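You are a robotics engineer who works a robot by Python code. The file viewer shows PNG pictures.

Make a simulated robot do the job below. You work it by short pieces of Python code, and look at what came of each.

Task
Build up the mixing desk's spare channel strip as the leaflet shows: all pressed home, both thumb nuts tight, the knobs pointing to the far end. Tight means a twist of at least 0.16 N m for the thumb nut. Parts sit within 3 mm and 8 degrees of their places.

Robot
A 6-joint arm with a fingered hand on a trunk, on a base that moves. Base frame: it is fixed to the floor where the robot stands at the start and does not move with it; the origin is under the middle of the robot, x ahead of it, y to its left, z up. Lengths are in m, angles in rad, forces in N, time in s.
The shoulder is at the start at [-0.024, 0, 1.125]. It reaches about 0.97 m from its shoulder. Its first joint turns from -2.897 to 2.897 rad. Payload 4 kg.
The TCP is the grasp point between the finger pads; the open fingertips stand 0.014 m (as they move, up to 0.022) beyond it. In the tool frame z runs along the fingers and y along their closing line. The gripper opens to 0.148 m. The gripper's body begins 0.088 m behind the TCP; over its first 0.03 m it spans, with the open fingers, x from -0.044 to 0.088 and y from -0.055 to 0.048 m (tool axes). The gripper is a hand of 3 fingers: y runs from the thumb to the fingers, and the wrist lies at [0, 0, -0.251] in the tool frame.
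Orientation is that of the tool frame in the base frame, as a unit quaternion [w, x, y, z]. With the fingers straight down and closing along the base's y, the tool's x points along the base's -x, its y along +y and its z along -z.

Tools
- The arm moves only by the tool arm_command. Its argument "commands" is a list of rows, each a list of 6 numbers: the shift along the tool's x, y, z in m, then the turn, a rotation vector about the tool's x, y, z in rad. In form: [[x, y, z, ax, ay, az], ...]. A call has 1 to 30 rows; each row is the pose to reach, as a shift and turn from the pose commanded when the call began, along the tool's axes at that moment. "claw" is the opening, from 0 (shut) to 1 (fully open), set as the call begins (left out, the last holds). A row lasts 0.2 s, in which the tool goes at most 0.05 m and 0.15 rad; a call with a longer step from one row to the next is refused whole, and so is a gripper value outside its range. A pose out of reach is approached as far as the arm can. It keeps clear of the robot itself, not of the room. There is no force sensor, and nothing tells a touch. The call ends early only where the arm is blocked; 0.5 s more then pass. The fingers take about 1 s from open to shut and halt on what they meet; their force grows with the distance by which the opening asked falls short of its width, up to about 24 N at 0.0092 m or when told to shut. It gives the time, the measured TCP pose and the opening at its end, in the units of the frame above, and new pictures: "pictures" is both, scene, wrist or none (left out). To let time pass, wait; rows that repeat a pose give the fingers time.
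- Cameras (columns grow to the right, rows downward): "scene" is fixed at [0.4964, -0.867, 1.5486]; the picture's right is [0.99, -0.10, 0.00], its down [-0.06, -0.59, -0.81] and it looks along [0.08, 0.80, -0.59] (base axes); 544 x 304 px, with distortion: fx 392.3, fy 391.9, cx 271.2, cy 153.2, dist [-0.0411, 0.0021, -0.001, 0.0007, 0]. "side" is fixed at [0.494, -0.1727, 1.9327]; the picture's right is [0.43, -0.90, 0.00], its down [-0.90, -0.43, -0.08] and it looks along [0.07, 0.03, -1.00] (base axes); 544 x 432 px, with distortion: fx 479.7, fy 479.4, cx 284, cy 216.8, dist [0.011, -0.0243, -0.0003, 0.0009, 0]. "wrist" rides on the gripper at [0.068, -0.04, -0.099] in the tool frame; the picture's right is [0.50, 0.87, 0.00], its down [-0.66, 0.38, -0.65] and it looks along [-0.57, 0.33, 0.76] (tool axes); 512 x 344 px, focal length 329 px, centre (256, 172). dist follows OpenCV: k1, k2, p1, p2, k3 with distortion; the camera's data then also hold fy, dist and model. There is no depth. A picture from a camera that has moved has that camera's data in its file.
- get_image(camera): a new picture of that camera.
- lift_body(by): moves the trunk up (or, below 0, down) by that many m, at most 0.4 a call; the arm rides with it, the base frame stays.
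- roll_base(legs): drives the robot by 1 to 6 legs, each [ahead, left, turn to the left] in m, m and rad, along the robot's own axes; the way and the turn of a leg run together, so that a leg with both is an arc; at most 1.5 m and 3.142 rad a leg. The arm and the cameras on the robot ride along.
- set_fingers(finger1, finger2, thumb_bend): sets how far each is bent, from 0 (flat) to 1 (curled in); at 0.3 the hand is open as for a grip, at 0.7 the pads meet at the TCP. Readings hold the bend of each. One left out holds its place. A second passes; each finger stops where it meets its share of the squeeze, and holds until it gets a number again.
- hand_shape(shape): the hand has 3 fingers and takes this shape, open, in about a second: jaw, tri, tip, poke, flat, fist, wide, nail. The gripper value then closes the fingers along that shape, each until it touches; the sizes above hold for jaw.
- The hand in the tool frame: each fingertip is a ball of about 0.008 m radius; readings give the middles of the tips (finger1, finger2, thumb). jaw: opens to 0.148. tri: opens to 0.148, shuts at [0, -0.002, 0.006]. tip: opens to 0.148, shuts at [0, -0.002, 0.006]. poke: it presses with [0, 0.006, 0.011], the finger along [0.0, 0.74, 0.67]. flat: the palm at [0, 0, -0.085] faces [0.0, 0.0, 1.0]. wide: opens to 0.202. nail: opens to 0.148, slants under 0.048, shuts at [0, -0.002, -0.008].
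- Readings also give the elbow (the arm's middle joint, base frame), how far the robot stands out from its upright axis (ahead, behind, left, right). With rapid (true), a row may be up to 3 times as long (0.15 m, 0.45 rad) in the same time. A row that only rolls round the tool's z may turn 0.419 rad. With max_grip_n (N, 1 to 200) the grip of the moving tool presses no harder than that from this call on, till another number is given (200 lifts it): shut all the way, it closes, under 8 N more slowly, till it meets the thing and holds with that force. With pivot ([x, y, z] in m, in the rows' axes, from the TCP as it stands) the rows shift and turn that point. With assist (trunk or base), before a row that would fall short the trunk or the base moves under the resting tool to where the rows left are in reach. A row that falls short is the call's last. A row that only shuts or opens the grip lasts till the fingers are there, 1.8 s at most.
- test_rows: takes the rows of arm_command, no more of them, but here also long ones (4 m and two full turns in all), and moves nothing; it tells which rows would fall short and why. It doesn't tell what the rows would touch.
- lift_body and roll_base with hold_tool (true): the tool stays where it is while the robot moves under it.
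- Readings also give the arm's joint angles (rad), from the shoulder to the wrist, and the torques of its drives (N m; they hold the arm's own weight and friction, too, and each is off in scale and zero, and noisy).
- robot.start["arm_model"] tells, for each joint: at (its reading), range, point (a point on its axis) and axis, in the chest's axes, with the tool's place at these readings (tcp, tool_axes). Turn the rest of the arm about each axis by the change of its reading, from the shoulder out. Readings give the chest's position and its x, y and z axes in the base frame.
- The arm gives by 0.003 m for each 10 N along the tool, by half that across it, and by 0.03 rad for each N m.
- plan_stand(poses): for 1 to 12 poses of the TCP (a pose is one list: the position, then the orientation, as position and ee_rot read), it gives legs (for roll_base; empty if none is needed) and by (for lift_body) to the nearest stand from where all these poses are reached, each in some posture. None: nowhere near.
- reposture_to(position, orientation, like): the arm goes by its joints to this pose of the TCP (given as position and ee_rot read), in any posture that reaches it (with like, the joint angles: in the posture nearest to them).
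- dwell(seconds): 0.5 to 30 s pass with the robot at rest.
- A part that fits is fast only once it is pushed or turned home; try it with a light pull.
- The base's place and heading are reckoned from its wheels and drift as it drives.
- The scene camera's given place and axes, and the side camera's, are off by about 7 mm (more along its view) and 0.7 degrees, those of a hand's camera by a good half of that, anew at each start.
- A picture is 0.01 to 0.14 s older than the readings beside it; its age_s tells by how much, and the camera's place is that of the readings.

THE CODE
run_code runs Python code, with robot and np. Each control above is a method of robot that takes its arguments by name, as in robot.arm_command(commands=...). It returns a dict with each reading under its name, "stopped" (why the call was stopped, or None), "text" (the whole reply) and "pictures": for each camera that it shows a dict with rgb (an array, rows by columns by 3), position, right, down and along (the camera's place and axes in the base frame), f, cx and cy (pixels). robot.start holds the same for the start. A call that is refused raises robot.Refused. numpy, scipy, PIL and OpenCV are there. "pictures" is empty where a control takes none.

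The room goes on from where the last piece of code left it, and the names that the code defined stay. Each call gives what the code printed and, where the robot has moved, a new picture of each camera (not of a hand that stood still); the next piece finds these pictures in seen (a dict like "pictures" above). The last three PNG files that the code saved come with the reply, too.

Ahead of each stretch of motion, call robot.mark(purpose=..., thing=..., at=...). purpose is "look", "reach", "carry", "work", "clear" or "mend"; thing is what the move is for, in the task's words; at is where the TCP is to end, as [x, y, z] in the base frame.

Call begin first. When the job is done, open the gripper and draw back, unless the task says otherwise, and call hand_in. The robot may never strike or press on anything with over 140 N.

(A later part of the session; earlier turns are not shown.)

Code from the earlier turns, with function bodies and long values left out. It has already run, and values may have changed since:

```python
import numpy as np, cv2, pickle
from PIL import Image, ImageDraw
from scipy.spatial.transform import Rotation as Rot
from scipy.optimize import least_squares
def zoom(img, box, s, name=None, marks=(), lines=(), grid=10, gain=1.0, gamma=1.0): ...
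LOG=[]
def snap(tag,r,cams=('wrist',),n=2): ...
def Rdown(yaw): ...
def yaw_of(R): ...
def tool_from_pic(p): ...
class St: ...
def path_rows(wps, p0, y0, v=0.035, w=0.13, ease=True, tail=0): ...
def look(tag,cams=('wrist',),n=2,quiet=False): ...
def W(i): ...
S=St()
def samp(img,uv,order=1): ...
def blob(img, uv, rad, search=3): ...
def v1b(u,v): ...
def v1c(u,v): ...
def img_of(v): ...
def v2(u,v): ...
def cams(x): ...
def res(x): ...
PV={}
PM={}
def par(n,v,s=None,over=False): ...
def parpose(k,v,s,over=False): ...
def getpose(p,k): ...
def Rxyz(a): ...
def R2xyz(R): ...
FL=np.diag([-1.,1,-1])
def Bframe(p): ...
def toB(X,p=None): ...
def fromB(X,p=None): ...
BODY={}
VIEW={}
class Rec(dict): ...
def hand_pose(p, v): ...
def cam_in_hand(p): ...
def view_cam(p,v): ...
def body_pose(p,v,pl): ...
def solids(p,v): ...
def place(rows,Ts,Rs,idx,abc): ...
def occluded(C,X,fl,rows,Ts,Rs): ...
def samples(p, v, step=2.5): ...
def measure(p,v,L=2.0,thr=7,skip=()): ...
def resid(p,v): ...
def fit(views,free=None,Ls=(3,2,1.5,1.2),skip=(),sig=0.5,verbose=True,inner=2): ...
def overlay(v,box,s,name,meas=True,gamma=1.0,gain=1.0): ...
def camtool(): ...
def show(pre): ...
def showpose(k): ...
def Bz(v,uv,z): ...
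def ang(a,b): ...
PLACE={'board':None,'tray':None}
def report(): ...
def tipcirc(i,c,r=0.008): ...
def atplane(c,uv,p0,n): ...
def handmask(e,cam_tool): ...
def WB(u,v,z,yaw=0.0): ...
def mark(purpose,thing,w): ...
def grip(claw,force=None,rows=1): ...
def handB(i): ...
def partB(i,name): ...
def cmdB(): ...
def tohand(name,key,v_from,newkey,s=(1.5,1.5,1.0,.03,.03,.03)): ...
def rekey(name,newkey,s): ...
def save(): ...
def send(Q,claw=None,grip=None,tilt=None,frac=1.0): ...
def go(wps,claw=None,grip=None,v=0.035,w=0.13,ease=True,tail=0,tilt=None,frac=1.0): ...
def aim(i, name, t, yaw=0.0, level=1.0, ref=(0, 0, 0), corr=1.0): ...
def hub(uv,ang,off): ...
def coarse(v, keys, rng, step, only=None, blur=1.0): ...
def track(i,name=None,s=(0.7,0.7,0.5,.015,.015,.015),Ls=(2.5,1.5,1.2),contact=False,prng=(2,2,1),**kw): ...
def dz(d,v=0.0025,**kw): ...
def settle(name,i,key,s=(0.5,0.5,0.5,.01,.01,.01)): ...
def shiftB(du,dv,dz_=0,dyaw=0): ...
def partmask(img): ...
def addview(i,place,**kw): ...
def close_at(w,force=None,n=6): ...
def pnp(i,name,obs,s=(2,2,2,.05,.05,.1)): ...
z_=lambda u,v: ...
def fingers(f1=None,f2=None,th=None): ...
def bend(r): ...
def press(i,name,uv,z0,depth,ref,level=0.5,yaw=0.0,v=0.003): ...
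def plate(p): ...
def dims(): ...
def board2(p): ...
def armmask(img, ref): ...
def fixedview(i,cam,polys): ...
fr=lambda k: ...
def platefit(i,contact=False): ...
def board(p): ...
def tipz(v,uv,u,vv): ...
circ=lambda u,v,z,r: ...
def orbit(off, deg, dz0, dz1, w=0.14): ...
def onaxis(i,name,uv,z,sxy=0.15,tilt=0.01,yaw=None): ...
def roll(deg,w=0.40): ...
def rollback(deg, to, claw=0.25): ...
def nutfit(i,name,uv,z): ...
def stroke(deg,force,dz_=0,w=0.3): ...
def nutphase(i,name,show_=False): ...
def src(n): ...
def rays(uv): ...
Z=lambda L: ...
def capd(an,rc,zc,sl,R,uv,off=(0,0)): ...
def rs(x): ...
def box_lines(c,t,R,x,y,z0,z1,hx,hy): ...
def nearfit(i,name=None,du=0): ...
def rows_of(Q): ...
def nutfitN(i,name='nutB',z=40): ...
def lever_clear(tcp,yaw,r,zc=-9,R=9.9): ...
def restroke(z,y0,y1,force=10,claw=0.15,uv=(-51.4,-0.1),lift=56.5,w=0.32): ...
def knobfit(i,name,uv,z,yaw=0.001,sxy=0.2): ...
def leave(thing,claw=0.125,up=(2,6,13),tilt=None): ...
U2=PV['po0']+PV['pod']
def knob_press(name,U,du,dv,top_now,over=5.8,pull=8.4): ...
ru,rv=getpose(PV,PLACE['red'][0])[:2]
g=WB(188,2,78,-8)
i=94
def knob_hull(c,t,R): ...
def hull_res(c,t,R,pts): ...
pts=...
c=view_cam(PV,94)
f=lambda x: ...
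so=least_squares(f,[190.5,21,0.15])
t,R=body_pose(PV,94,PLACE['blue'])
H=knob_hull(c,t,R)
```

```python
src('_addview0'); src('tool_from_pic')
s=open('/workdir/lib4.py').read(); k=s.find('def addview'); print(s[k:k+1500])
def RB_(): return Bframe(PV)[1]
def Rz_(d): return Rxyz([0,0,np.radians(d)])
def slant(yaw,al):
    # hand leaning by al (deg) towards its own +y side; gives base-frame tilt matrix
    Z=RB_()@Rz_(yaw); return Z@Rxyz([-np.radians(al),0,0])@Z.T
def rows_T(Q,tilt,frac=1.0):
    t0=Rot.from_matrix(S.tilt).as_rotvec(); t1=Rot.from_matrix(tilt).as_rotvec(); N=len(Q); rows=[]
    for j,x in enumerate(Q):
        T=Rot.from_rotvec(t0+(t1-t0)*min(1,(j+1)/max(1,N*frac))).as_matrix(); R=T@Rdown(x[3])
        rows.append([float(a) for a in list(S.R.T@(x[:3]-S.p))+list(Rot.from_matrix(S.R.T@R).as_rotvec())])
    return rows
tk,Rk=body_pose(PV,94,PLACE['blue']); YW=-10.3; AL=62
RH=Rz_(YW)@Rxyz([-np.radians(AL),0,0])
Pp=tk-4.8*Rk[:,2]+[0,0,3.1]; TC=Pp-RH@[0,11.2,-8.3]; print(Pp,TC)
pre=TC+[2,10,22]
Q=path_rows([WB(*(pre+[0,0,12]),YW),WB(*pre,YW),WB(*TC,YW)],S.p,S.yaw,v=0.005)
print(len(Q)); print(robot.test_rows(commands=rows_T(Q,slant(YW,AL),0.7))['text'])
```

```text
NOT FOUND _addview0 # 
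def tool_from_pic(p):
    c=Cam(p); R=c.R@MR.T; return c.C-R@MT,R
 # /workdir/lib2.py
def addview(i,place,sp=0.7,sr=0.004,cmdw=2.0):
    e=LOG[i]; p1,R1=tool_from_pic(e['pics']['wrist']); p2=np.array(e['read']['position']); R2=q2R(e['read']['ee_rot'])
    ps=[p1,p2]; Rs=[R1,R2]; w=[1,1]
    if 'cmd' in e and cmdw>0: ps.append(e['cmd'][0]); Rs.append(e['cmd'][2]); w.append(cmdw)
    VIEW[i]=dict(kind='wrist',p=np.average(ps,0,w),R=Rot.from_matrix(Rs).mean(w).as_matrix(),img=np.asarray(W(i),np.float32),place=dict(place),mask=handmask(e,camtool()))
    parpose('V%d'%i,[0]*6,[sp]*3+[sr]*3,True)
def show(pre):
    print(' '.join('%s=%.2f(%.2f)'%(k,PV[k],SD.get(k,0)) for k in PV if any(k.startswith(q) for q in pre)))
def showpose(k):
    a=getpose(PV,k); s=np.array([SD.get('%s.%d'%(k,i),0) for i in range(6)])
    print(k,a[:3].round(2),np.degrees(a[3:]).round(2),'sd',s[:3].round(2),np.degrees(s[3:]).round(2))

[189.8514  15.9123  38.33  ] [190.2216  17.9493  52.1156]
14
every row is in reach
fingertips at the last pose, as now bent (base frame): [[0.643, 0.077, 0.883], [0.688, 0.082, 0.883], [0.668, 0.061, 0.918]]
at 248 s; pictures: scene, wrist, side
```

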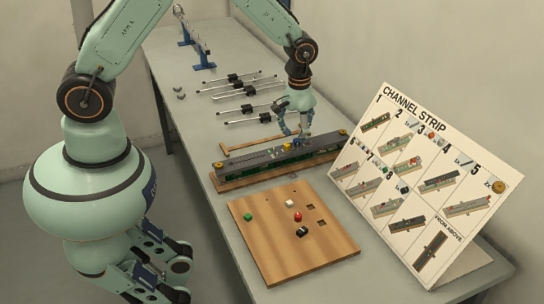

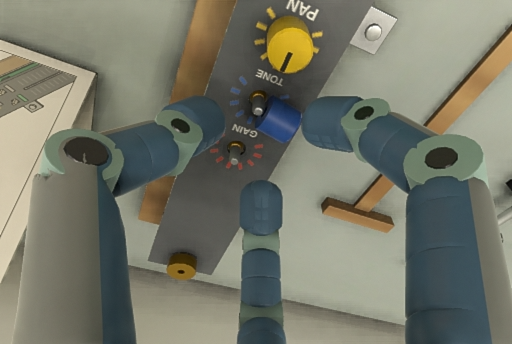

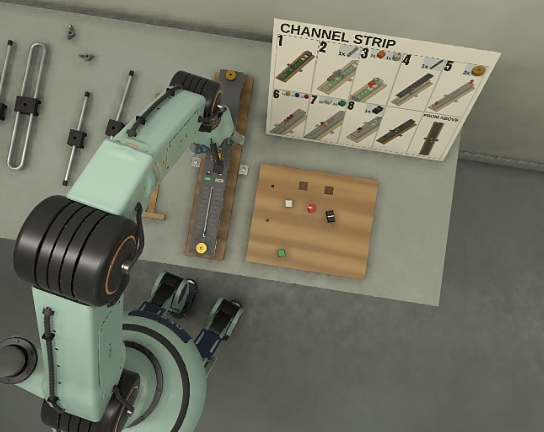

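```python
mark('mend','blue knob',WB(*TC,YW))
Q=path_rows([WB(*(pre+[0,0,6]),YW),WB(*pre,YW)],S.p,S.yaw,v=0.0028)
print(len(Q)); send(Q,claw=0.2,tilt=slant(YW,AL),frac=0.85)
i=look('blue slant pre',cams=('wrist','scene'))
addview(i,PLACE,sp=3,sr=0.008); VIEW[i]['skip']=('blue/ptr',); VIEW[i]['near']=('blue',); VIEW[i]['maskp']*=0
print(coarse(i,['V%d.%d'%(i,k) for k in range(3)],(6,6,6),(.5,.5,.5)))
fit([i],free=lambda k:k.startswith(('V%d.'%i,)),Ls=(2.5,1.5,1.2)); print(cmdB(),handB(i))
overlay(i,(100,0,420,300),4,'/workdir/a.png',gamma=0.7)
```

```text
13
#95 blue slant pre cmd [0.664  0.0883 0.9189] 6.81 | pic-cmd mm [0.34 0.04 0.51] rot deg [-0.06  0.02 -0.19] | read-pic [ 0.44  1.23 -0.35]
   w 0.0291 [0.62, 0.62, 0.62] [[0.0184, 0.0109, 0.0056], [-0.0196, 0.0115, 0.006], [0.0001, -0.0224, 0.0057]] q [-0.557, 0.897, 0.0, 1.497, -0.986, 1.463, -0.541] tq [-1.55, -22.2, 0.12, -4.59, -0.54, 0.73, 0.04] chest [0.1262, 0.0002, 1.1294]
[-1.  3. -1.]
fit {95: (482, 0.16)}
(array([192.22,  27.95,  74.12]), -10.3) (array([192.37,  31.15,  72.79]), array([-61.78,   9.15,  -4.85]))
at 251 s; pictures: scene, wrist, side, a.png
```

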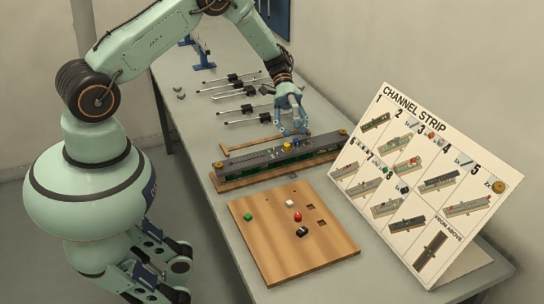

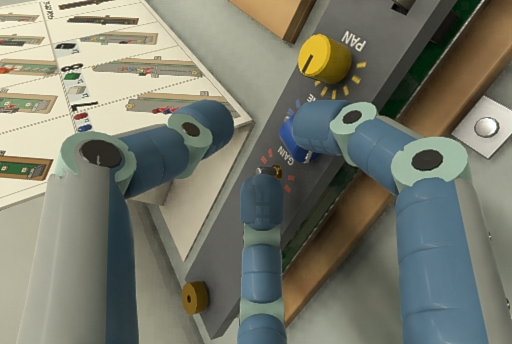

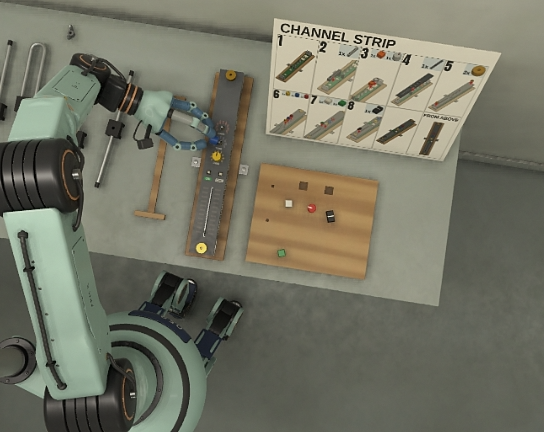

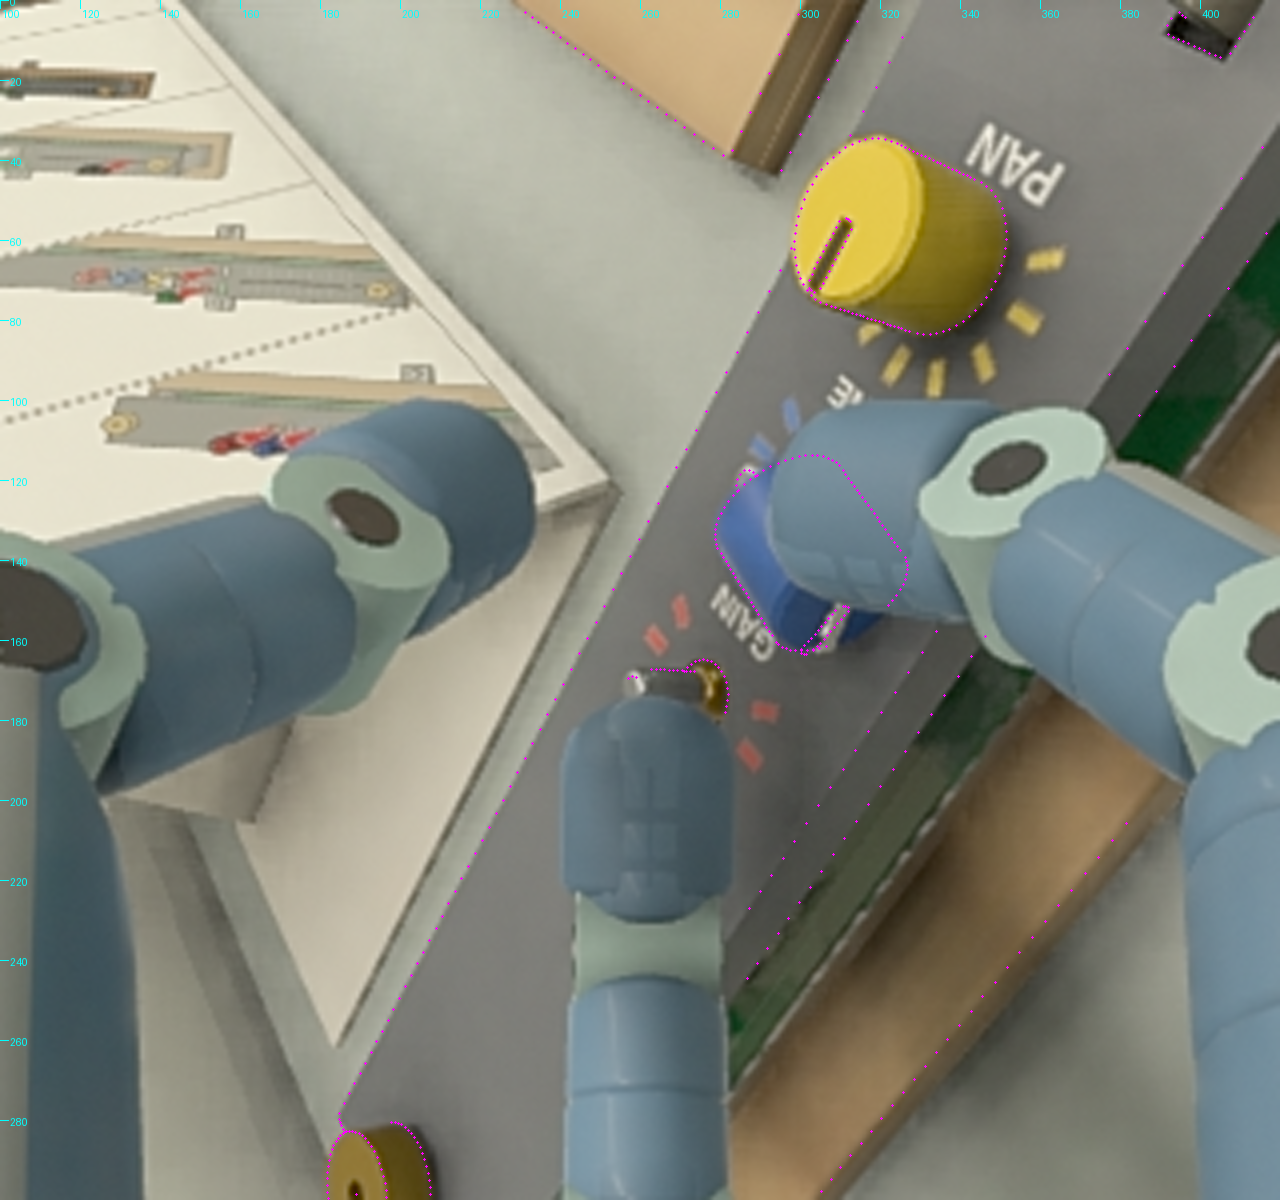

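```python
err=handB(95)[0]-cmdB()[0]
cm=TC-err+[0,0,1.0]
go([WB(*(cm+[0.3,2,9]),YW),WB(*cm,YW)],v=0.005)
def slantfit(i,rng=2):
    addview(i,PLACE,sp=3,sr=0.008); VIEW[i]['skip']=('blue/',); VIEW[i]['near']=('blue',); VIEW[i]['maskp']*=0
    for k,d in enumerate(RB_()@err): PV['V%d.%d'%(i,k)]=PM['V%d.%d'%(i,k)]=d
    coarse(i,['V%d.%d'%(i,k) for k in range(3)],(rng,)*3,(.4,.4,.4),only=('plate','board','yellow','nut'))
    fit([i],free=lambda k:k.startswith(('V%d.'%i,)),Ls=(2,1.5,1.2)); print(cmdB(),handB(i))
def tipsB(i):
    t,R=hand_pose(PV,i); out=[]
    for p,an in zip(LOG[i]['read']['fingertips'],(150,30,270)):
        q=np.array([-p[0],p[1],0])*1e3+2.7*np.array([np.cos(np.radians(an)),np.sin(np.radians(an)),0])+[0,0,-8.3]; out.append(t+R@q)
    return np.array(out)
i=look('blue slant at',cams=('wrist','scene'))
slantfit(i); T3=tipsB(i); print(T3.round(1)); print('tips in knob frame',((T3-tk)@Rk).round(1))
overlay(i,(200,60,380,240),6,'/workdir/a.png',gamma=0.7)
```

```text
#96 blue slant at cmd [0.6658 0.0751 0.8993] 6.81 | pic-cmd mm [-1.22  1.01 -0.14] rot deg [-0.05  0.1  -0.11] | read-pic [ 1.08 -0.99 -0.03]
   w 0.0291 [0.62, 0.62, 0.62] [[0.0184, 0.0109, 0.0056], [-0.0196, 0.0115, 0.006], [0.0001, -0.0224, 0.0057]] q [-0.534, 0.925, 0.0, 1.511, -1.007, 1.428, -0.515] tq [-1.41, -22.13, 0.21, -4.16, -0.49, 0.78, 0.03] chest [0.1263, 0.0003, 1.1294]
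fit {96: (403, 0.17)}
(array([190.07,  14.75,  54.45]), -10.3) (array([189.5 ,  18.14,  53.17]), array([-61.76,   9.17,  -4.8 ]))
[[168.8  20.3  38.5]
 [210.8  12.9  37.9]
 [186.   -0.6  71.5]]
tips in knob frame [[-21.5  -3.3  -4.3]
 [ 21.2  -2.7  -4. ]
 [ -0.8 -36.3 -21.7]]
at 253 s; pictures: scene, wrist, side, a.png
```

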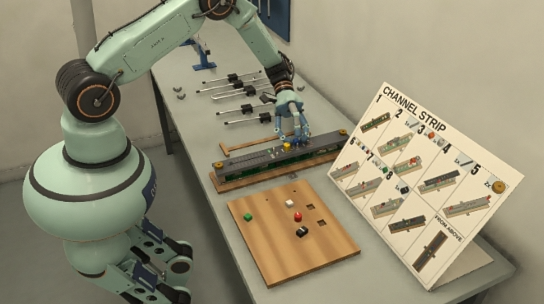

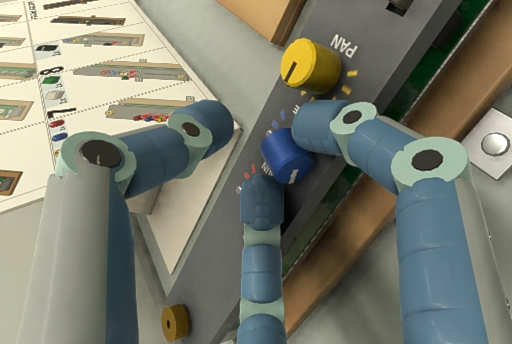

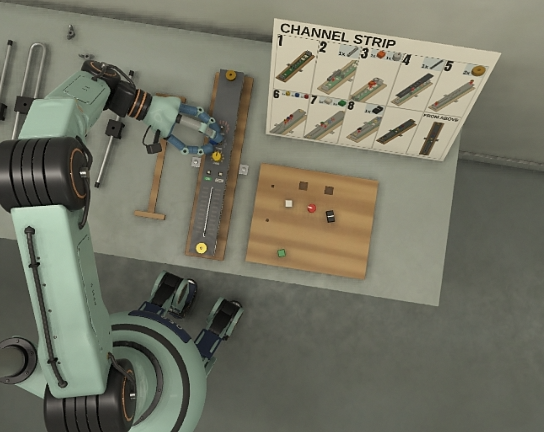

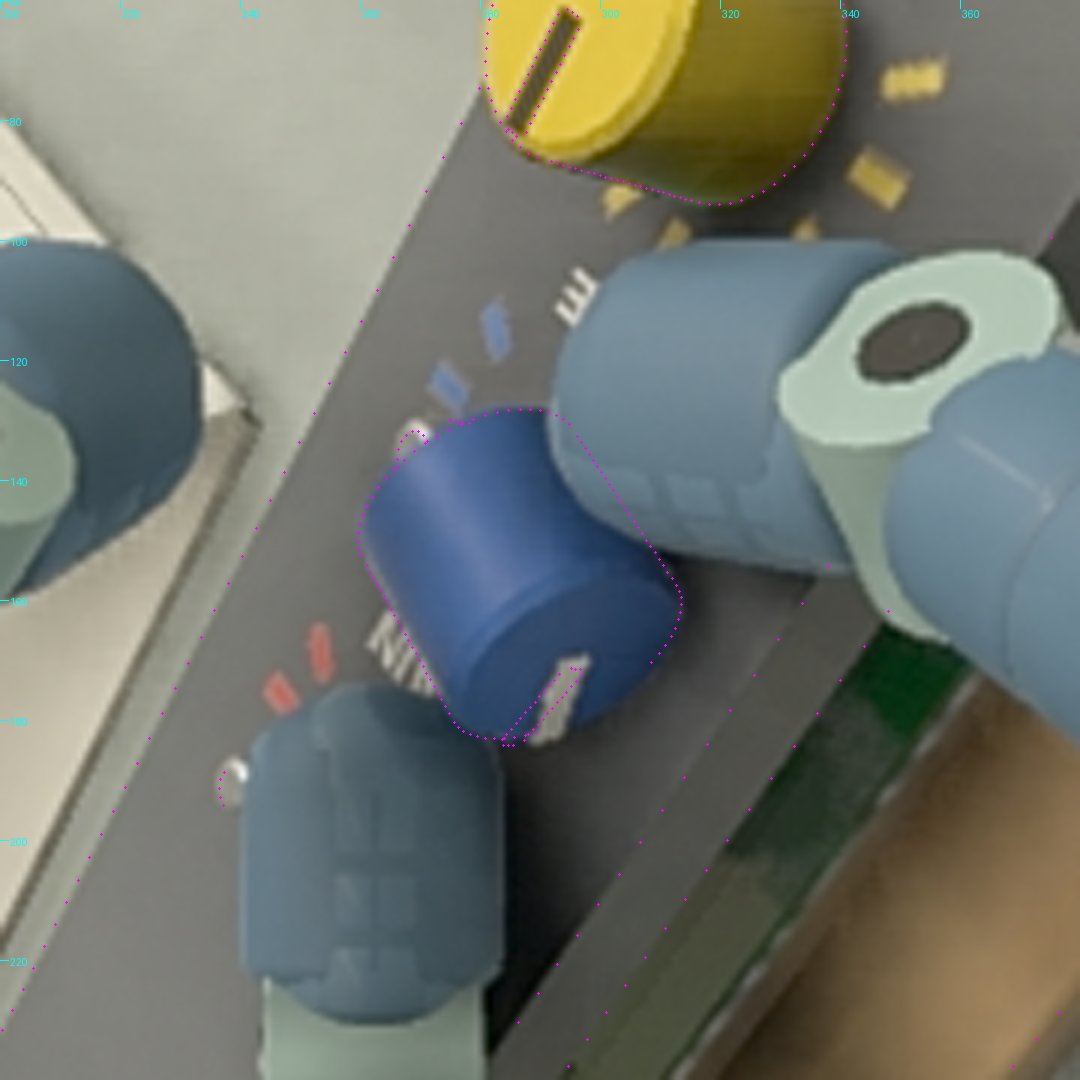

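```python
g=shiftB(0,-0.4,-0.8)
send(np.array([g]),grip=7.5)
r=fingers(0.667,0.667); print(r['bend'],r['fingertips'],r['width'])
i=look('blue pinched',cams=('wrist','scene'))
slantfit(i); T3=tipsB(i); print(T3.round(1)); print('tips in knob frame',((T3-tk)@Rk).round(1))
overlay(i,(220,90,350,220),8,'/workdir/a.png',gamma=0.7)
```

```text
[0.65, 0.65, 0.62] [[0.0144, 0.0078, 0.0058], [-0.0156, 0.0082, 0.006], [0.0001, -0.0224, 0.0057]] 0.019
#97 blue pinched cmd [0.666  0.0747 0.8985] 6.81 | pic-cmd mm [-0.85  1.28 -0.94] rot deg [-0.02  0.15 -0.15] | read-pic [ 0.79 -1.08  0.27]
   w 0.019 [0.65, 0.65, 0.62] [[0.0144, 0.0078, 0.0058], [-0.0156, 0.0082, 0.006], [0.0001, -0.0224, 0.0057]] q [-0.534, 0.927, 0.0, 1.51, -1.007, 1.426, -0.515] tq [-1.27, -22.14, 0.18, -4.43, -0.45, 0.85, 0.03] chest [0.1263, 0.0003, 1.1294]
fit {97: (404, 0.18)}
(array([190.07,  14.35,  53.65]), -10.3) (array([189.59,  17.95,  51.82]), array([-61.74,   9.16,  -4.82]))
[[172.6  18.   39.9]
 [206.7  11.9  39.5]
 [186.1  -0.8  70.1]]
tips in knob frame [[-17.4  -4.6  -5.9]
 [ 17.3  -4.2  -5.7]
 [ -0.7 -34.9 -21.9]]
at 254 s; pictures: scene, wrist, side, a.png
```

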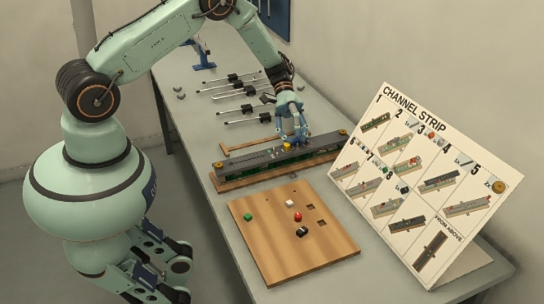

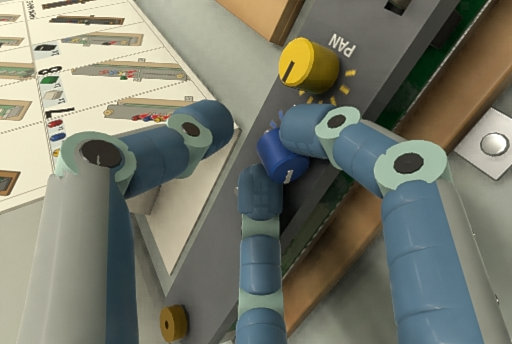

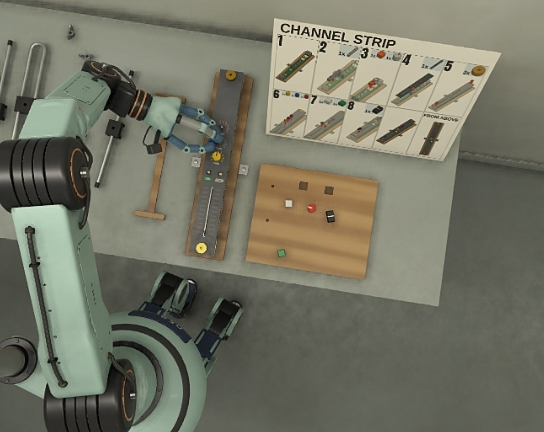

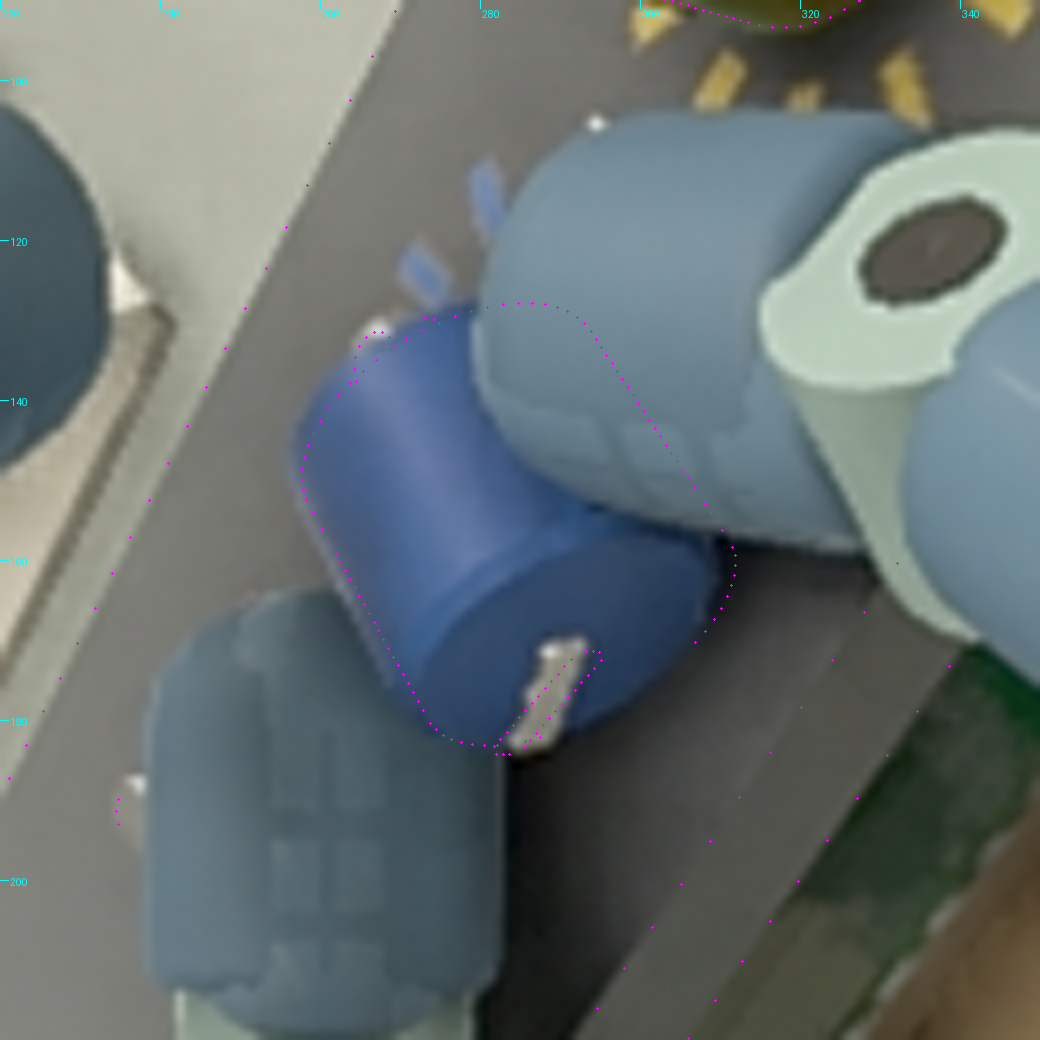

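```python
go([shiftB(0.3,1.5,7)],v=0.003,ease=False)
i=look('blue pinch lifted',cams=('wrist','scene'))
out=Image.new('RGB',(1560,780)); out.paste(zoom(W(97),(220,90,350,220),6,gamma=0.7),(0,0)); out.paste(zoom(W(i),(220,90,350,220),6,gamma=0.7),(780,0)); out.save('/workdir/a.png')
```

```text
#98 blue pinch lifted cmd [0.6658 0.0762 0.9055] 6.81 | pic-cmd mm [-1.42  0.25 -1.06] rot deg [-0.01  0.08 -0.17] | read-pic [2.11 1.13 0.19]
   w 0.0194 [0.65, 0.65, 0.62] [[0.0144, 0.0078, 0.0058], [-0.0156, 0.0082, 0.006], [0.0001, -0.0224, 0.0057]] q [-0.538, 0.913, 0.0, 1.515, -1.005, 1.431, -0.52] tq [-1.0, -22.22, 0.23, -4.32, -0.52, 0.87, -0.01] chest [0.1263, 0.0003, 1.1294]
at 256 s; pictures: scene, wrist, side, a.png
```

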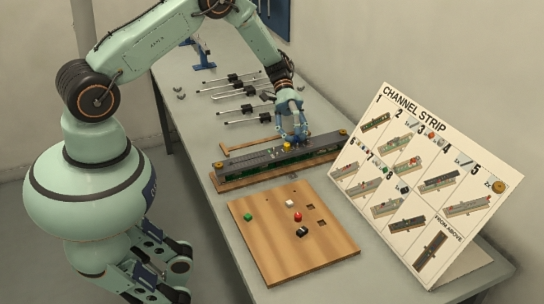

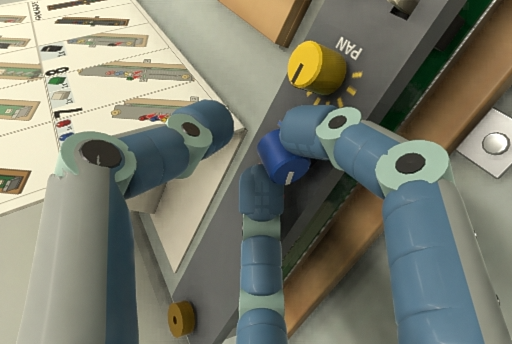

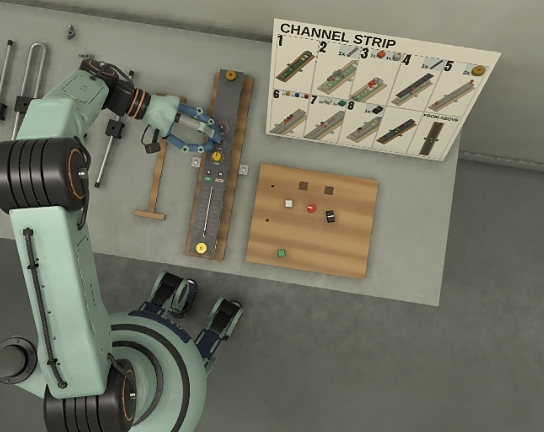

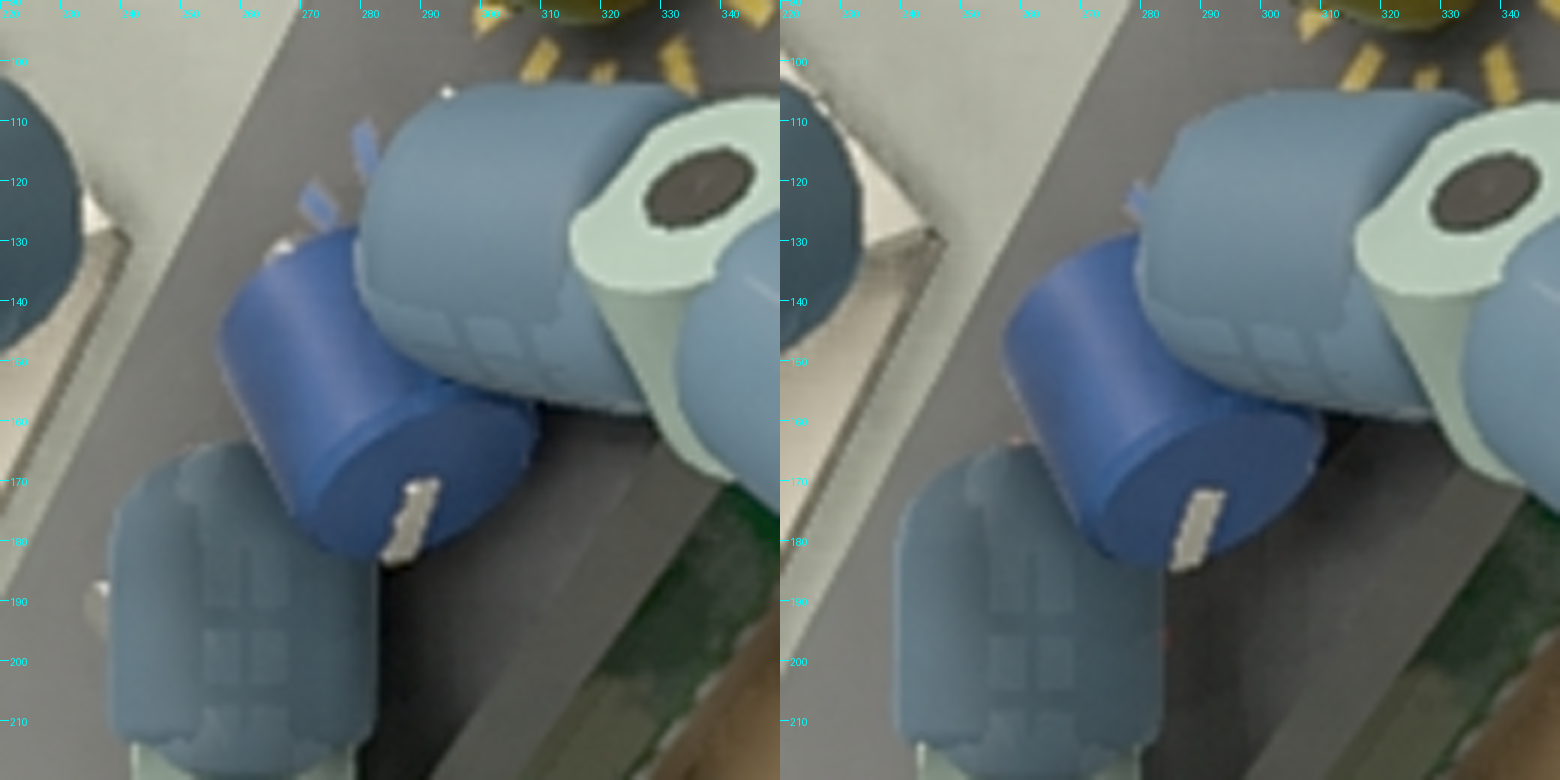

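```python
g=WB(22,-228,13.5,YW)
mark('mend','blue knob',WB(22,-228,9,YW))
Q=path_rows([WB(190,18,86,YW),WB(120,-70,80,YW),WB(25,-222,36,YW),g],S.p,S.yaw,v=0.028)
print(len(Q)); send(Q,tilt=slant(YW,-8),frac=0.85)
i=look('blue over tray',cams=('wrist','scene'))
zoom(W(i),(200,90,350,220),7,'/workdir/a.png',gamma=0.7)
```

```text
14
#99 blue over tray cmd [ 0.5766 -0.2064  0.8583] 6.81 | pic-cmd mm [-0.08  1.18  0.66] rot deg [ 0.11 -0.19 -0.03] | read-pic [ 1.14 -0.41 -0.89]
   w 0.0194 [0.65, 0.65, 0.62] [[0.0144, 0.0078, 0.0058], [-0.0156, 0.0082, 0.006], [0.0001, -0.0224, 0.0057]] q [0.524, 0.604, 0.0, 1.876, 0.302, 0.649, -2.457] tq [0.74, -19.5, 0.18, -4.07, 0.0, 0.03, 0.06] chest [0.1263, 0.0002, 1.1294]
at 259 s; pictures: scene, wrist, side, a.png
```

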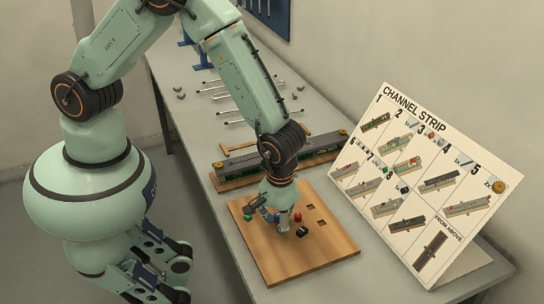

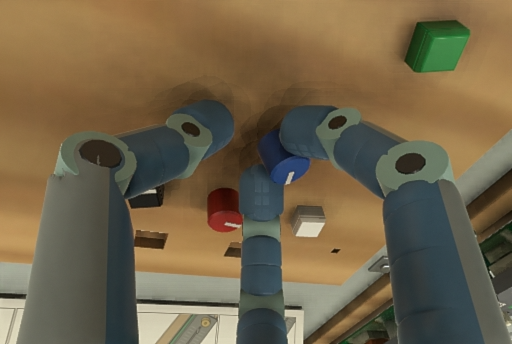

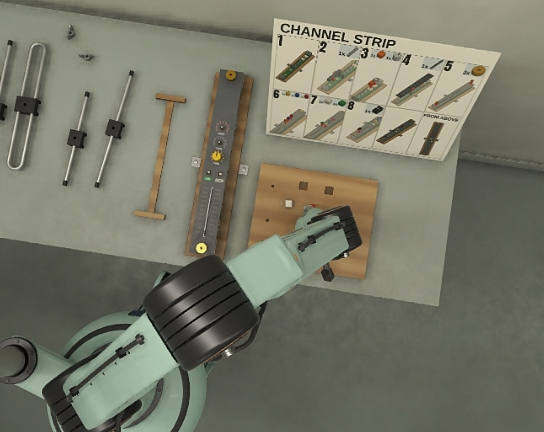

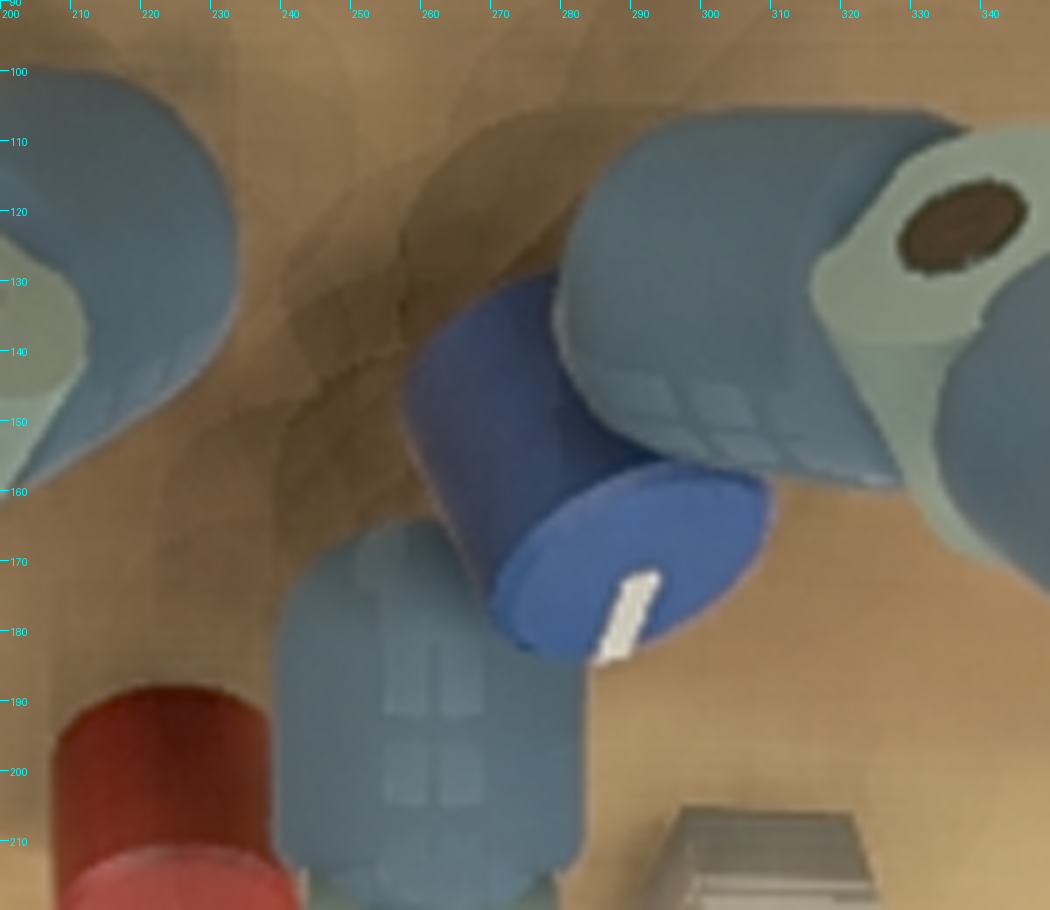

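```python
i=99
tohand('blue',('blueL','B'),97,'blueP',s=(1.5,1.5,1.5,.04,.04,0.3))
PV['blueP.5']=PM['blueP.5']=np.radians(14)
addview(i,PLACE,sp=1.2); VIEW[i]['maskp']=partmask(VIEW[i]['img'])
coarse(i,['V%d.%d'%(i,k) for k in range(3)],(3,3,3),(.4,.4,.5),only=('tray','red','green','white','cap'))
fit([i],free=lambda k:k.startswith(('V%d.'%i,'blueP.')),Ls=(2.5,1.5,1.2)); showpose('blueP'); print(cmdB(),handB(i),partB(i,'blue'))
t,R=body_pose(PV,i,PLACE['blue']); an=np.linspace(0,2*np.pi,72); X=t+np.c_[9.33*np.cos(an),9.33*np.sin(an),-16.85+0*an]@R.T
print('lowest rim',X[X[:,2].argmin()],'tilt',np.degrees(np.arccos(R[2,2])),'tips',tipsB(i).round(1))
overlay(i,(200,90,350,220),7,'/workdir/a.png',gamma=0.7)
```

```text
fit {99: (401, 0.23)}
blueP [ 1.04 15.23 -4.83] [-23.82   1.05  23.48] sd [0.46 0.39 0.68] [0.86 1.13 1.84]
(array([  22. , -228. ,   13.5]), -10.3) (array([  22.09, -228.18,   13.31]), array([  7.89,  -1.63, -10.01])) (array([  25.9 , -212.85,   10.66]), array([-15.39,   3.57,  13.65]))
lowest rim [  26.5359 -208.4922   -8.0865] tilt 15.790940564366343 tips [[   7.4 -215.2    6.3]
 [  41.6 -220.9    6.5]
 [  17.9 -251.5    1.6]]
at 259 s; pictures: a.png
```

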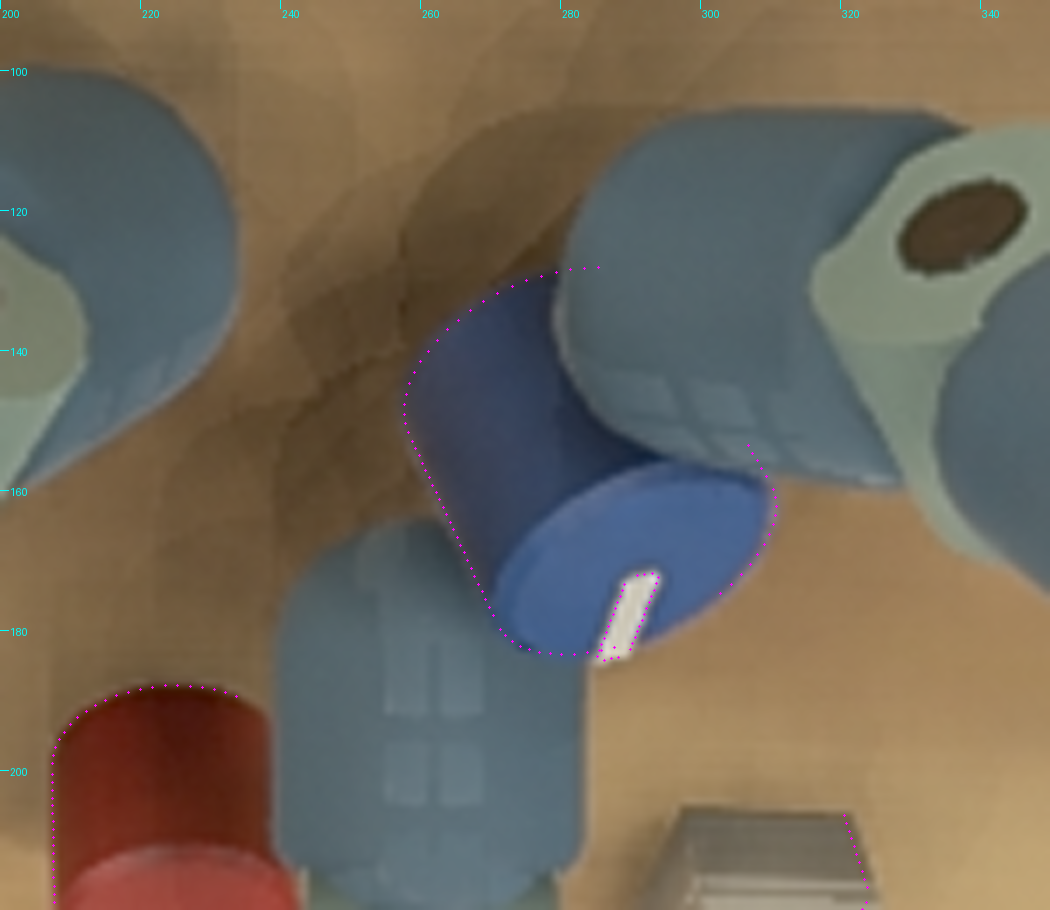

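```python
dz(-5.5,v=0.002)
r=fingers(0.60,0.60); print(r['bend'])
i=look('blue stood',cams=('wrist','scene'))
parpose('blue1',[25,-217.5,2.4,0,0,np.radians(14)],(3,3,0.4,.002,.002,.3),True); PLACE['blue']=('blue1','B')
addview(i,PLACE,sp=1.0); VIEW[i]['near']=('blue',)
coarse(i,['V%d.%d'%(i,k) for k in range(3)],(3,3,3),(.4,.4,.5),only=('tray','red','green','white','cap'))
print(coarse(i,['blue1.0','blue1.1'],(6,6),(.3,.3),only='blue/body'),coarse(i,['blue1.5'],(.8,),(.03,),only='blue/ptr'))
fit([i],free=lambda k:k.startswith(('V%d.'%i,'blue1.')),Ls=(2.5,1.5,1.2)); showpose('blue1'); print(cmdB(),handB(i))
overlay(i,(200,90,350,220),7,'/workdir/a.png',gamma=0.7)
```

```text
[0.61, 0.61, 0.62]
#100 blue stood cmd [ 0.5766 -0.2064  0.8528] 6.81 | pic-cmd mm [-0.2  -0.61  0.03] rot deg [-0.2  -0.18 -0.03] | read-pic [ 0.05  1.78 -0.06]
   w 0.0262 [0.61, 0.61, 0.62] [[0.0214, 0.013, 0.0063], [-0.0213, 0.0116, 0.0061], [0.0001, -0.0224, 0.0057]] q [0.522, 0.616, 0.0, 1.876, 0.305, 0.637, -2.459] tq [1.41, -18.62, 0.19, -4.24, 0.08, 0.09, 0.05] chest [0.1263, 0.0003, 1.1294]
[-0. -0.] [-0.02]
fit {100: (408, 0.2)}
blue1 [  24.97 -217.39    2.43] [-0.03 -0.02 16.21] sd [0.21 0.15 0.25] [0.11 0.11 0.98]
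(array([  22., -228.,    8.]), -10.3) (array([  21.9 , -227.74,    7.72]), array([  7.78,  -1.61, -10.05]))
at 261 s; pictures: scene, wrist, side, a.png
```

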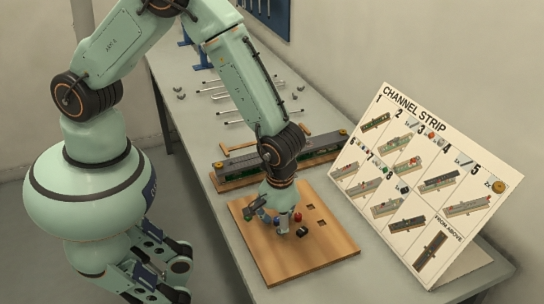

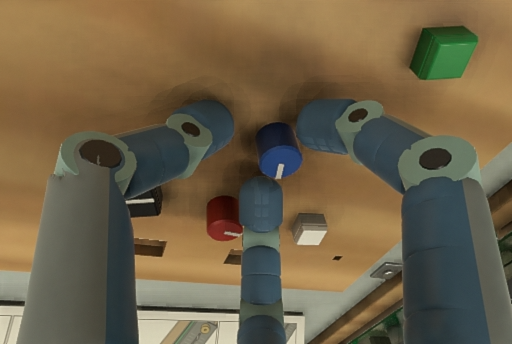

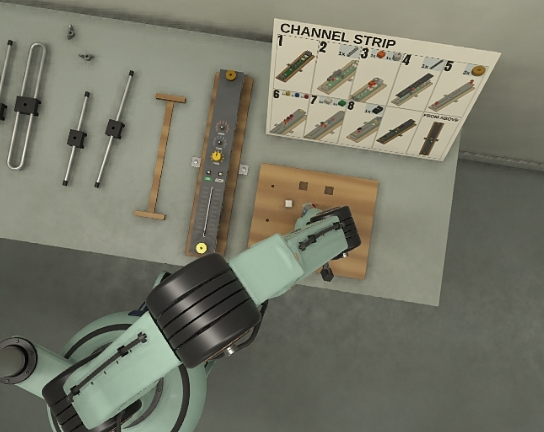

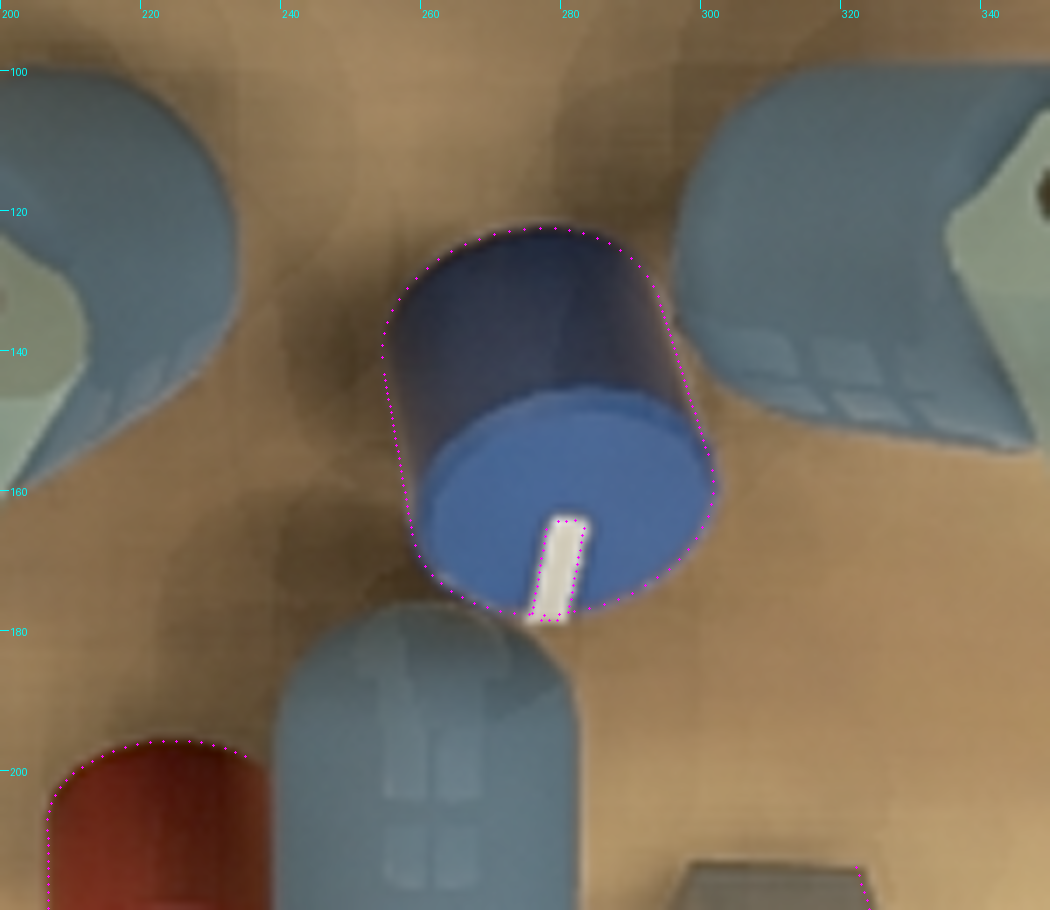

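```python
def capsules(tcp,yaw,r,zc=-8.3):
    r=np.broadcast_to(r,3); out=[]
    for an,sl,ri in zip((150,30,270),(48.7,48.7,27.3),r):
        e=np.array([np.cos(np.radians(an+yaw)),np.sin(np.radians(an+yaw)),0]); A=np.array(tcp)+(ri+2.7)*e+[0,0,zc]; ax=e*np.sin(np.radians(sl))+[0,0,np.cos(np.radians(sl))]
        out.append(A+np.linspace(0,26,27)[:,None]*ax)
    return out
def cyl_d(X,u,v,r,top):
    a=np.maximum(np.hypot(X[:,0]-u,X[:,1]-v)-r,0); b=np.maximum(X[:,2]-top,0); return np.hypot(a,b).min()-10
def box_d(X,u,v,hx,hy,top):
    a=np.hypot(np.maximum(abs(X[:,0]-u)-hx,0),np.maximum(abs(X[:,1]-v)-hy,0)); b=np.maximum(X[:,2]-top,0); return np.hypot(a,b).min()-10
U1=PV['po0']; U3=U1+2*PV['pod']
for y in range(-60,1,5):
    o=[]
    for r,z in ((14,47),(21,49)):
        C=capsules((U2,0,z),y,r); o+= [min(cyl_d(X,U1,0,9.2,45.1) for X in C),min(cyl_d(X,U3,0,2.6,38.7) for X in C)]
    print(y,np.round(o,1))
```

```text
-60 [-0.1  6.5 -1.9  5.2]
-55 [1.6 4.7 0.4 3.1]
-50 [3.3 3.1 2.6 1.1]
-45 [ 5.1  1.7  4.8 -0.7]
-40 [ 6.9  0.6  6.9 -2.1]
-35 [ 8.6 -0.1  8.9 -3.1]
-30 [10.2 -0.3 11.  -3.4]
-25 [ 8.6 -0.1  8.9 -3.1]
-20 [ 6.8  0.6  6.9 -2.1]
-15 [ 4.8  1.7  4.8 -0.7]
-10 [2.7 3.1 2.6 1.1]
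-5 [0.5 4.7 0.3 3.1]
0 [-1.7  6.5 -2.2  5.2]
at 261 s; pictures: none, as the robot has not moved
```

```python
g=WB(25.1,-217.8,7.4,5.2)
mark('mend','blue knob',g)
send(path_rows([g],S.p,S.yaw,v=0.003,w=0.07),claw=0.21,tilt=np.eye(3))
i=look('at blue 2')
VIEW.pop(i,None); track(i,'blue',s=(.4,.4,0.2,.002,.002,.03))
```

```text
#101 at blue 2 cmd [ 0.5766 -0.1957  0.8522] 22.31 | pic-cmd mm [-1.34  0.43  0.51] rot deg [ 0.05  0.03 -0.07] | read-pic [ 2.24  0.89 -0.54]
   w 0.0307 [0.62, 0.62, 0.62] [[0.0191, 0.0121, 0.006], [-0.0198, 0.0127, 0.0062], [0.0002, -0.0243, 0.0056]] q [0.442, 0.569, 0.0, 1.963, 0.12, 0.492, -2.501] tq [0.62, -18.49, 0.39, -4.06, -0.08, -0.11, 0.07] chest [0.1262, 0.0005, 1.1294]
fit {101: (387, 0.17)}
cmd (array([  25.1, -217.8,    7.4]), 5.2) hand (array([  25.06, -217.97,    7.46]), array([ 0.29, -0.01,  5.08])) sd [0.04 0.05 0.06]
blue_101 [  24.79 -217.34    2.52] [-0.06 -0.03 15.67] sd [0.11 0.09 0.17] [0.11 0.11 0.73]
blue in B (array([  24.79, -217.34,    2.52]), array([-0.06, -0.03, 15.67]))
at 262 s; pictures: scene, wrist, side
```

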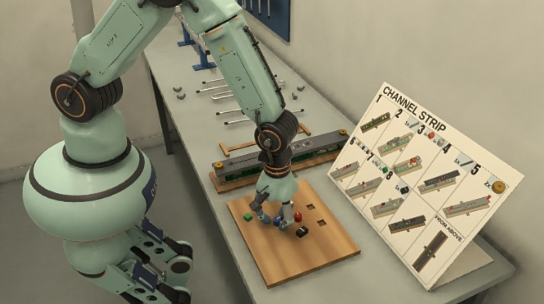

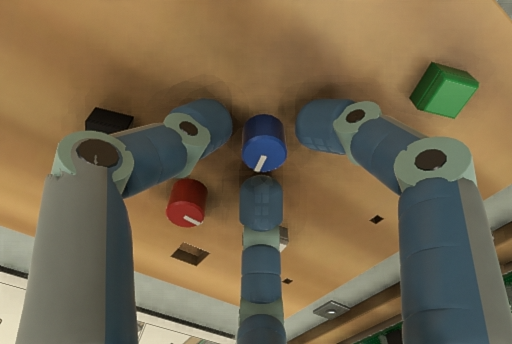

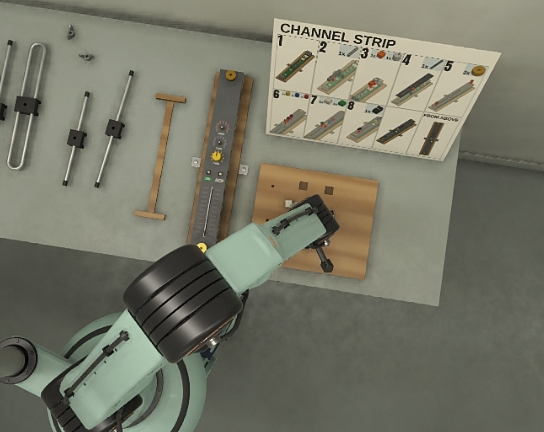

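```python
close_at(shiftB(-0.2,0.5,0),7,n=8)
print(S.r['width'],S.r['bend'])
assert 0.012<S.r['width']<0.02
mark('carry','blue knob',WB(U2,0,48,-11))
u0,v0,z0=toB(S.p)
g=WB(U2-0.3,-2.0,65.5,-10.6)
Q1=path_rows([WB(u0,v0,z0+16,5.2)],S.p,S.yaw,v=0.008,ease=False)
Q2=path_rows([WB(u0+15,v0+22,56,4),WB(U2-14,-30,80,-9),g],Q1[-1][:3],Q1[-1][3])
send(np.vstack([Q1,Q2]),claw=0.0,grip=20)
i=look('blue hover shaft 2')
parpose('blueH2',[0.5,1.5,-3.5,0,0,np.radians(11)],(2,2,1,.03,.03,.1),True); PLACE['blue']=('blueH2','hand')
track(i,'blue',s=(2,2,0.7,.02,.02,.1),prng=(2,2,1))
overlay(i,(190,70,340,220),6,'/workdir/a.png',gamma=0.7)
```

```text
0.0153 [0.67, 0.67, 0.65]
#102 blue hover shaft 2 cmd [0.6674 0.058  0.9103] 6.51 | pic-cmd mm [-1.32  0.39  0.32] rot deg [-0.09  0.17  0.04] | read-pic [ 1.96  1.28 -0.44]
   w 0.0148 [0.68, 0.67, 0.66] [[0.0111, 0.0056, 0.0048], [-0.0125, 0.0076, 0.0052], [-0.0001, -0.0139, 0.0049]] q [-0.112, 0.531, 0.0, 1.768, -0.024, 0.714, -1.55] tq [-0.26, -18.85, 0.19, -5.53, 0.07, -0.05, -0.01] chest [0.1264, 0.0003, 1.1294]
fit {102: (454, 0.25)}
cmd (array([186.5,  -2. ,  65.5]), -10.6) hand (array([185.47,  -1.12,  64.1 ]), array([  0.19,   0.17, -10.52])) sd [0.04 0.05 0.11]
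blue_102 [ 3.32  1.44 -2.72] [ 0.53 -0.62  7.09] sd [0.43 0.25 0.51] [0.94 1.02 1.08]
blue in B (array([188.99,  -0.3 ,  61.38]), array([ 0.6 , -0.54, -3.42]))
at 267 s; pictures: scene, wrist, side, a.png
```

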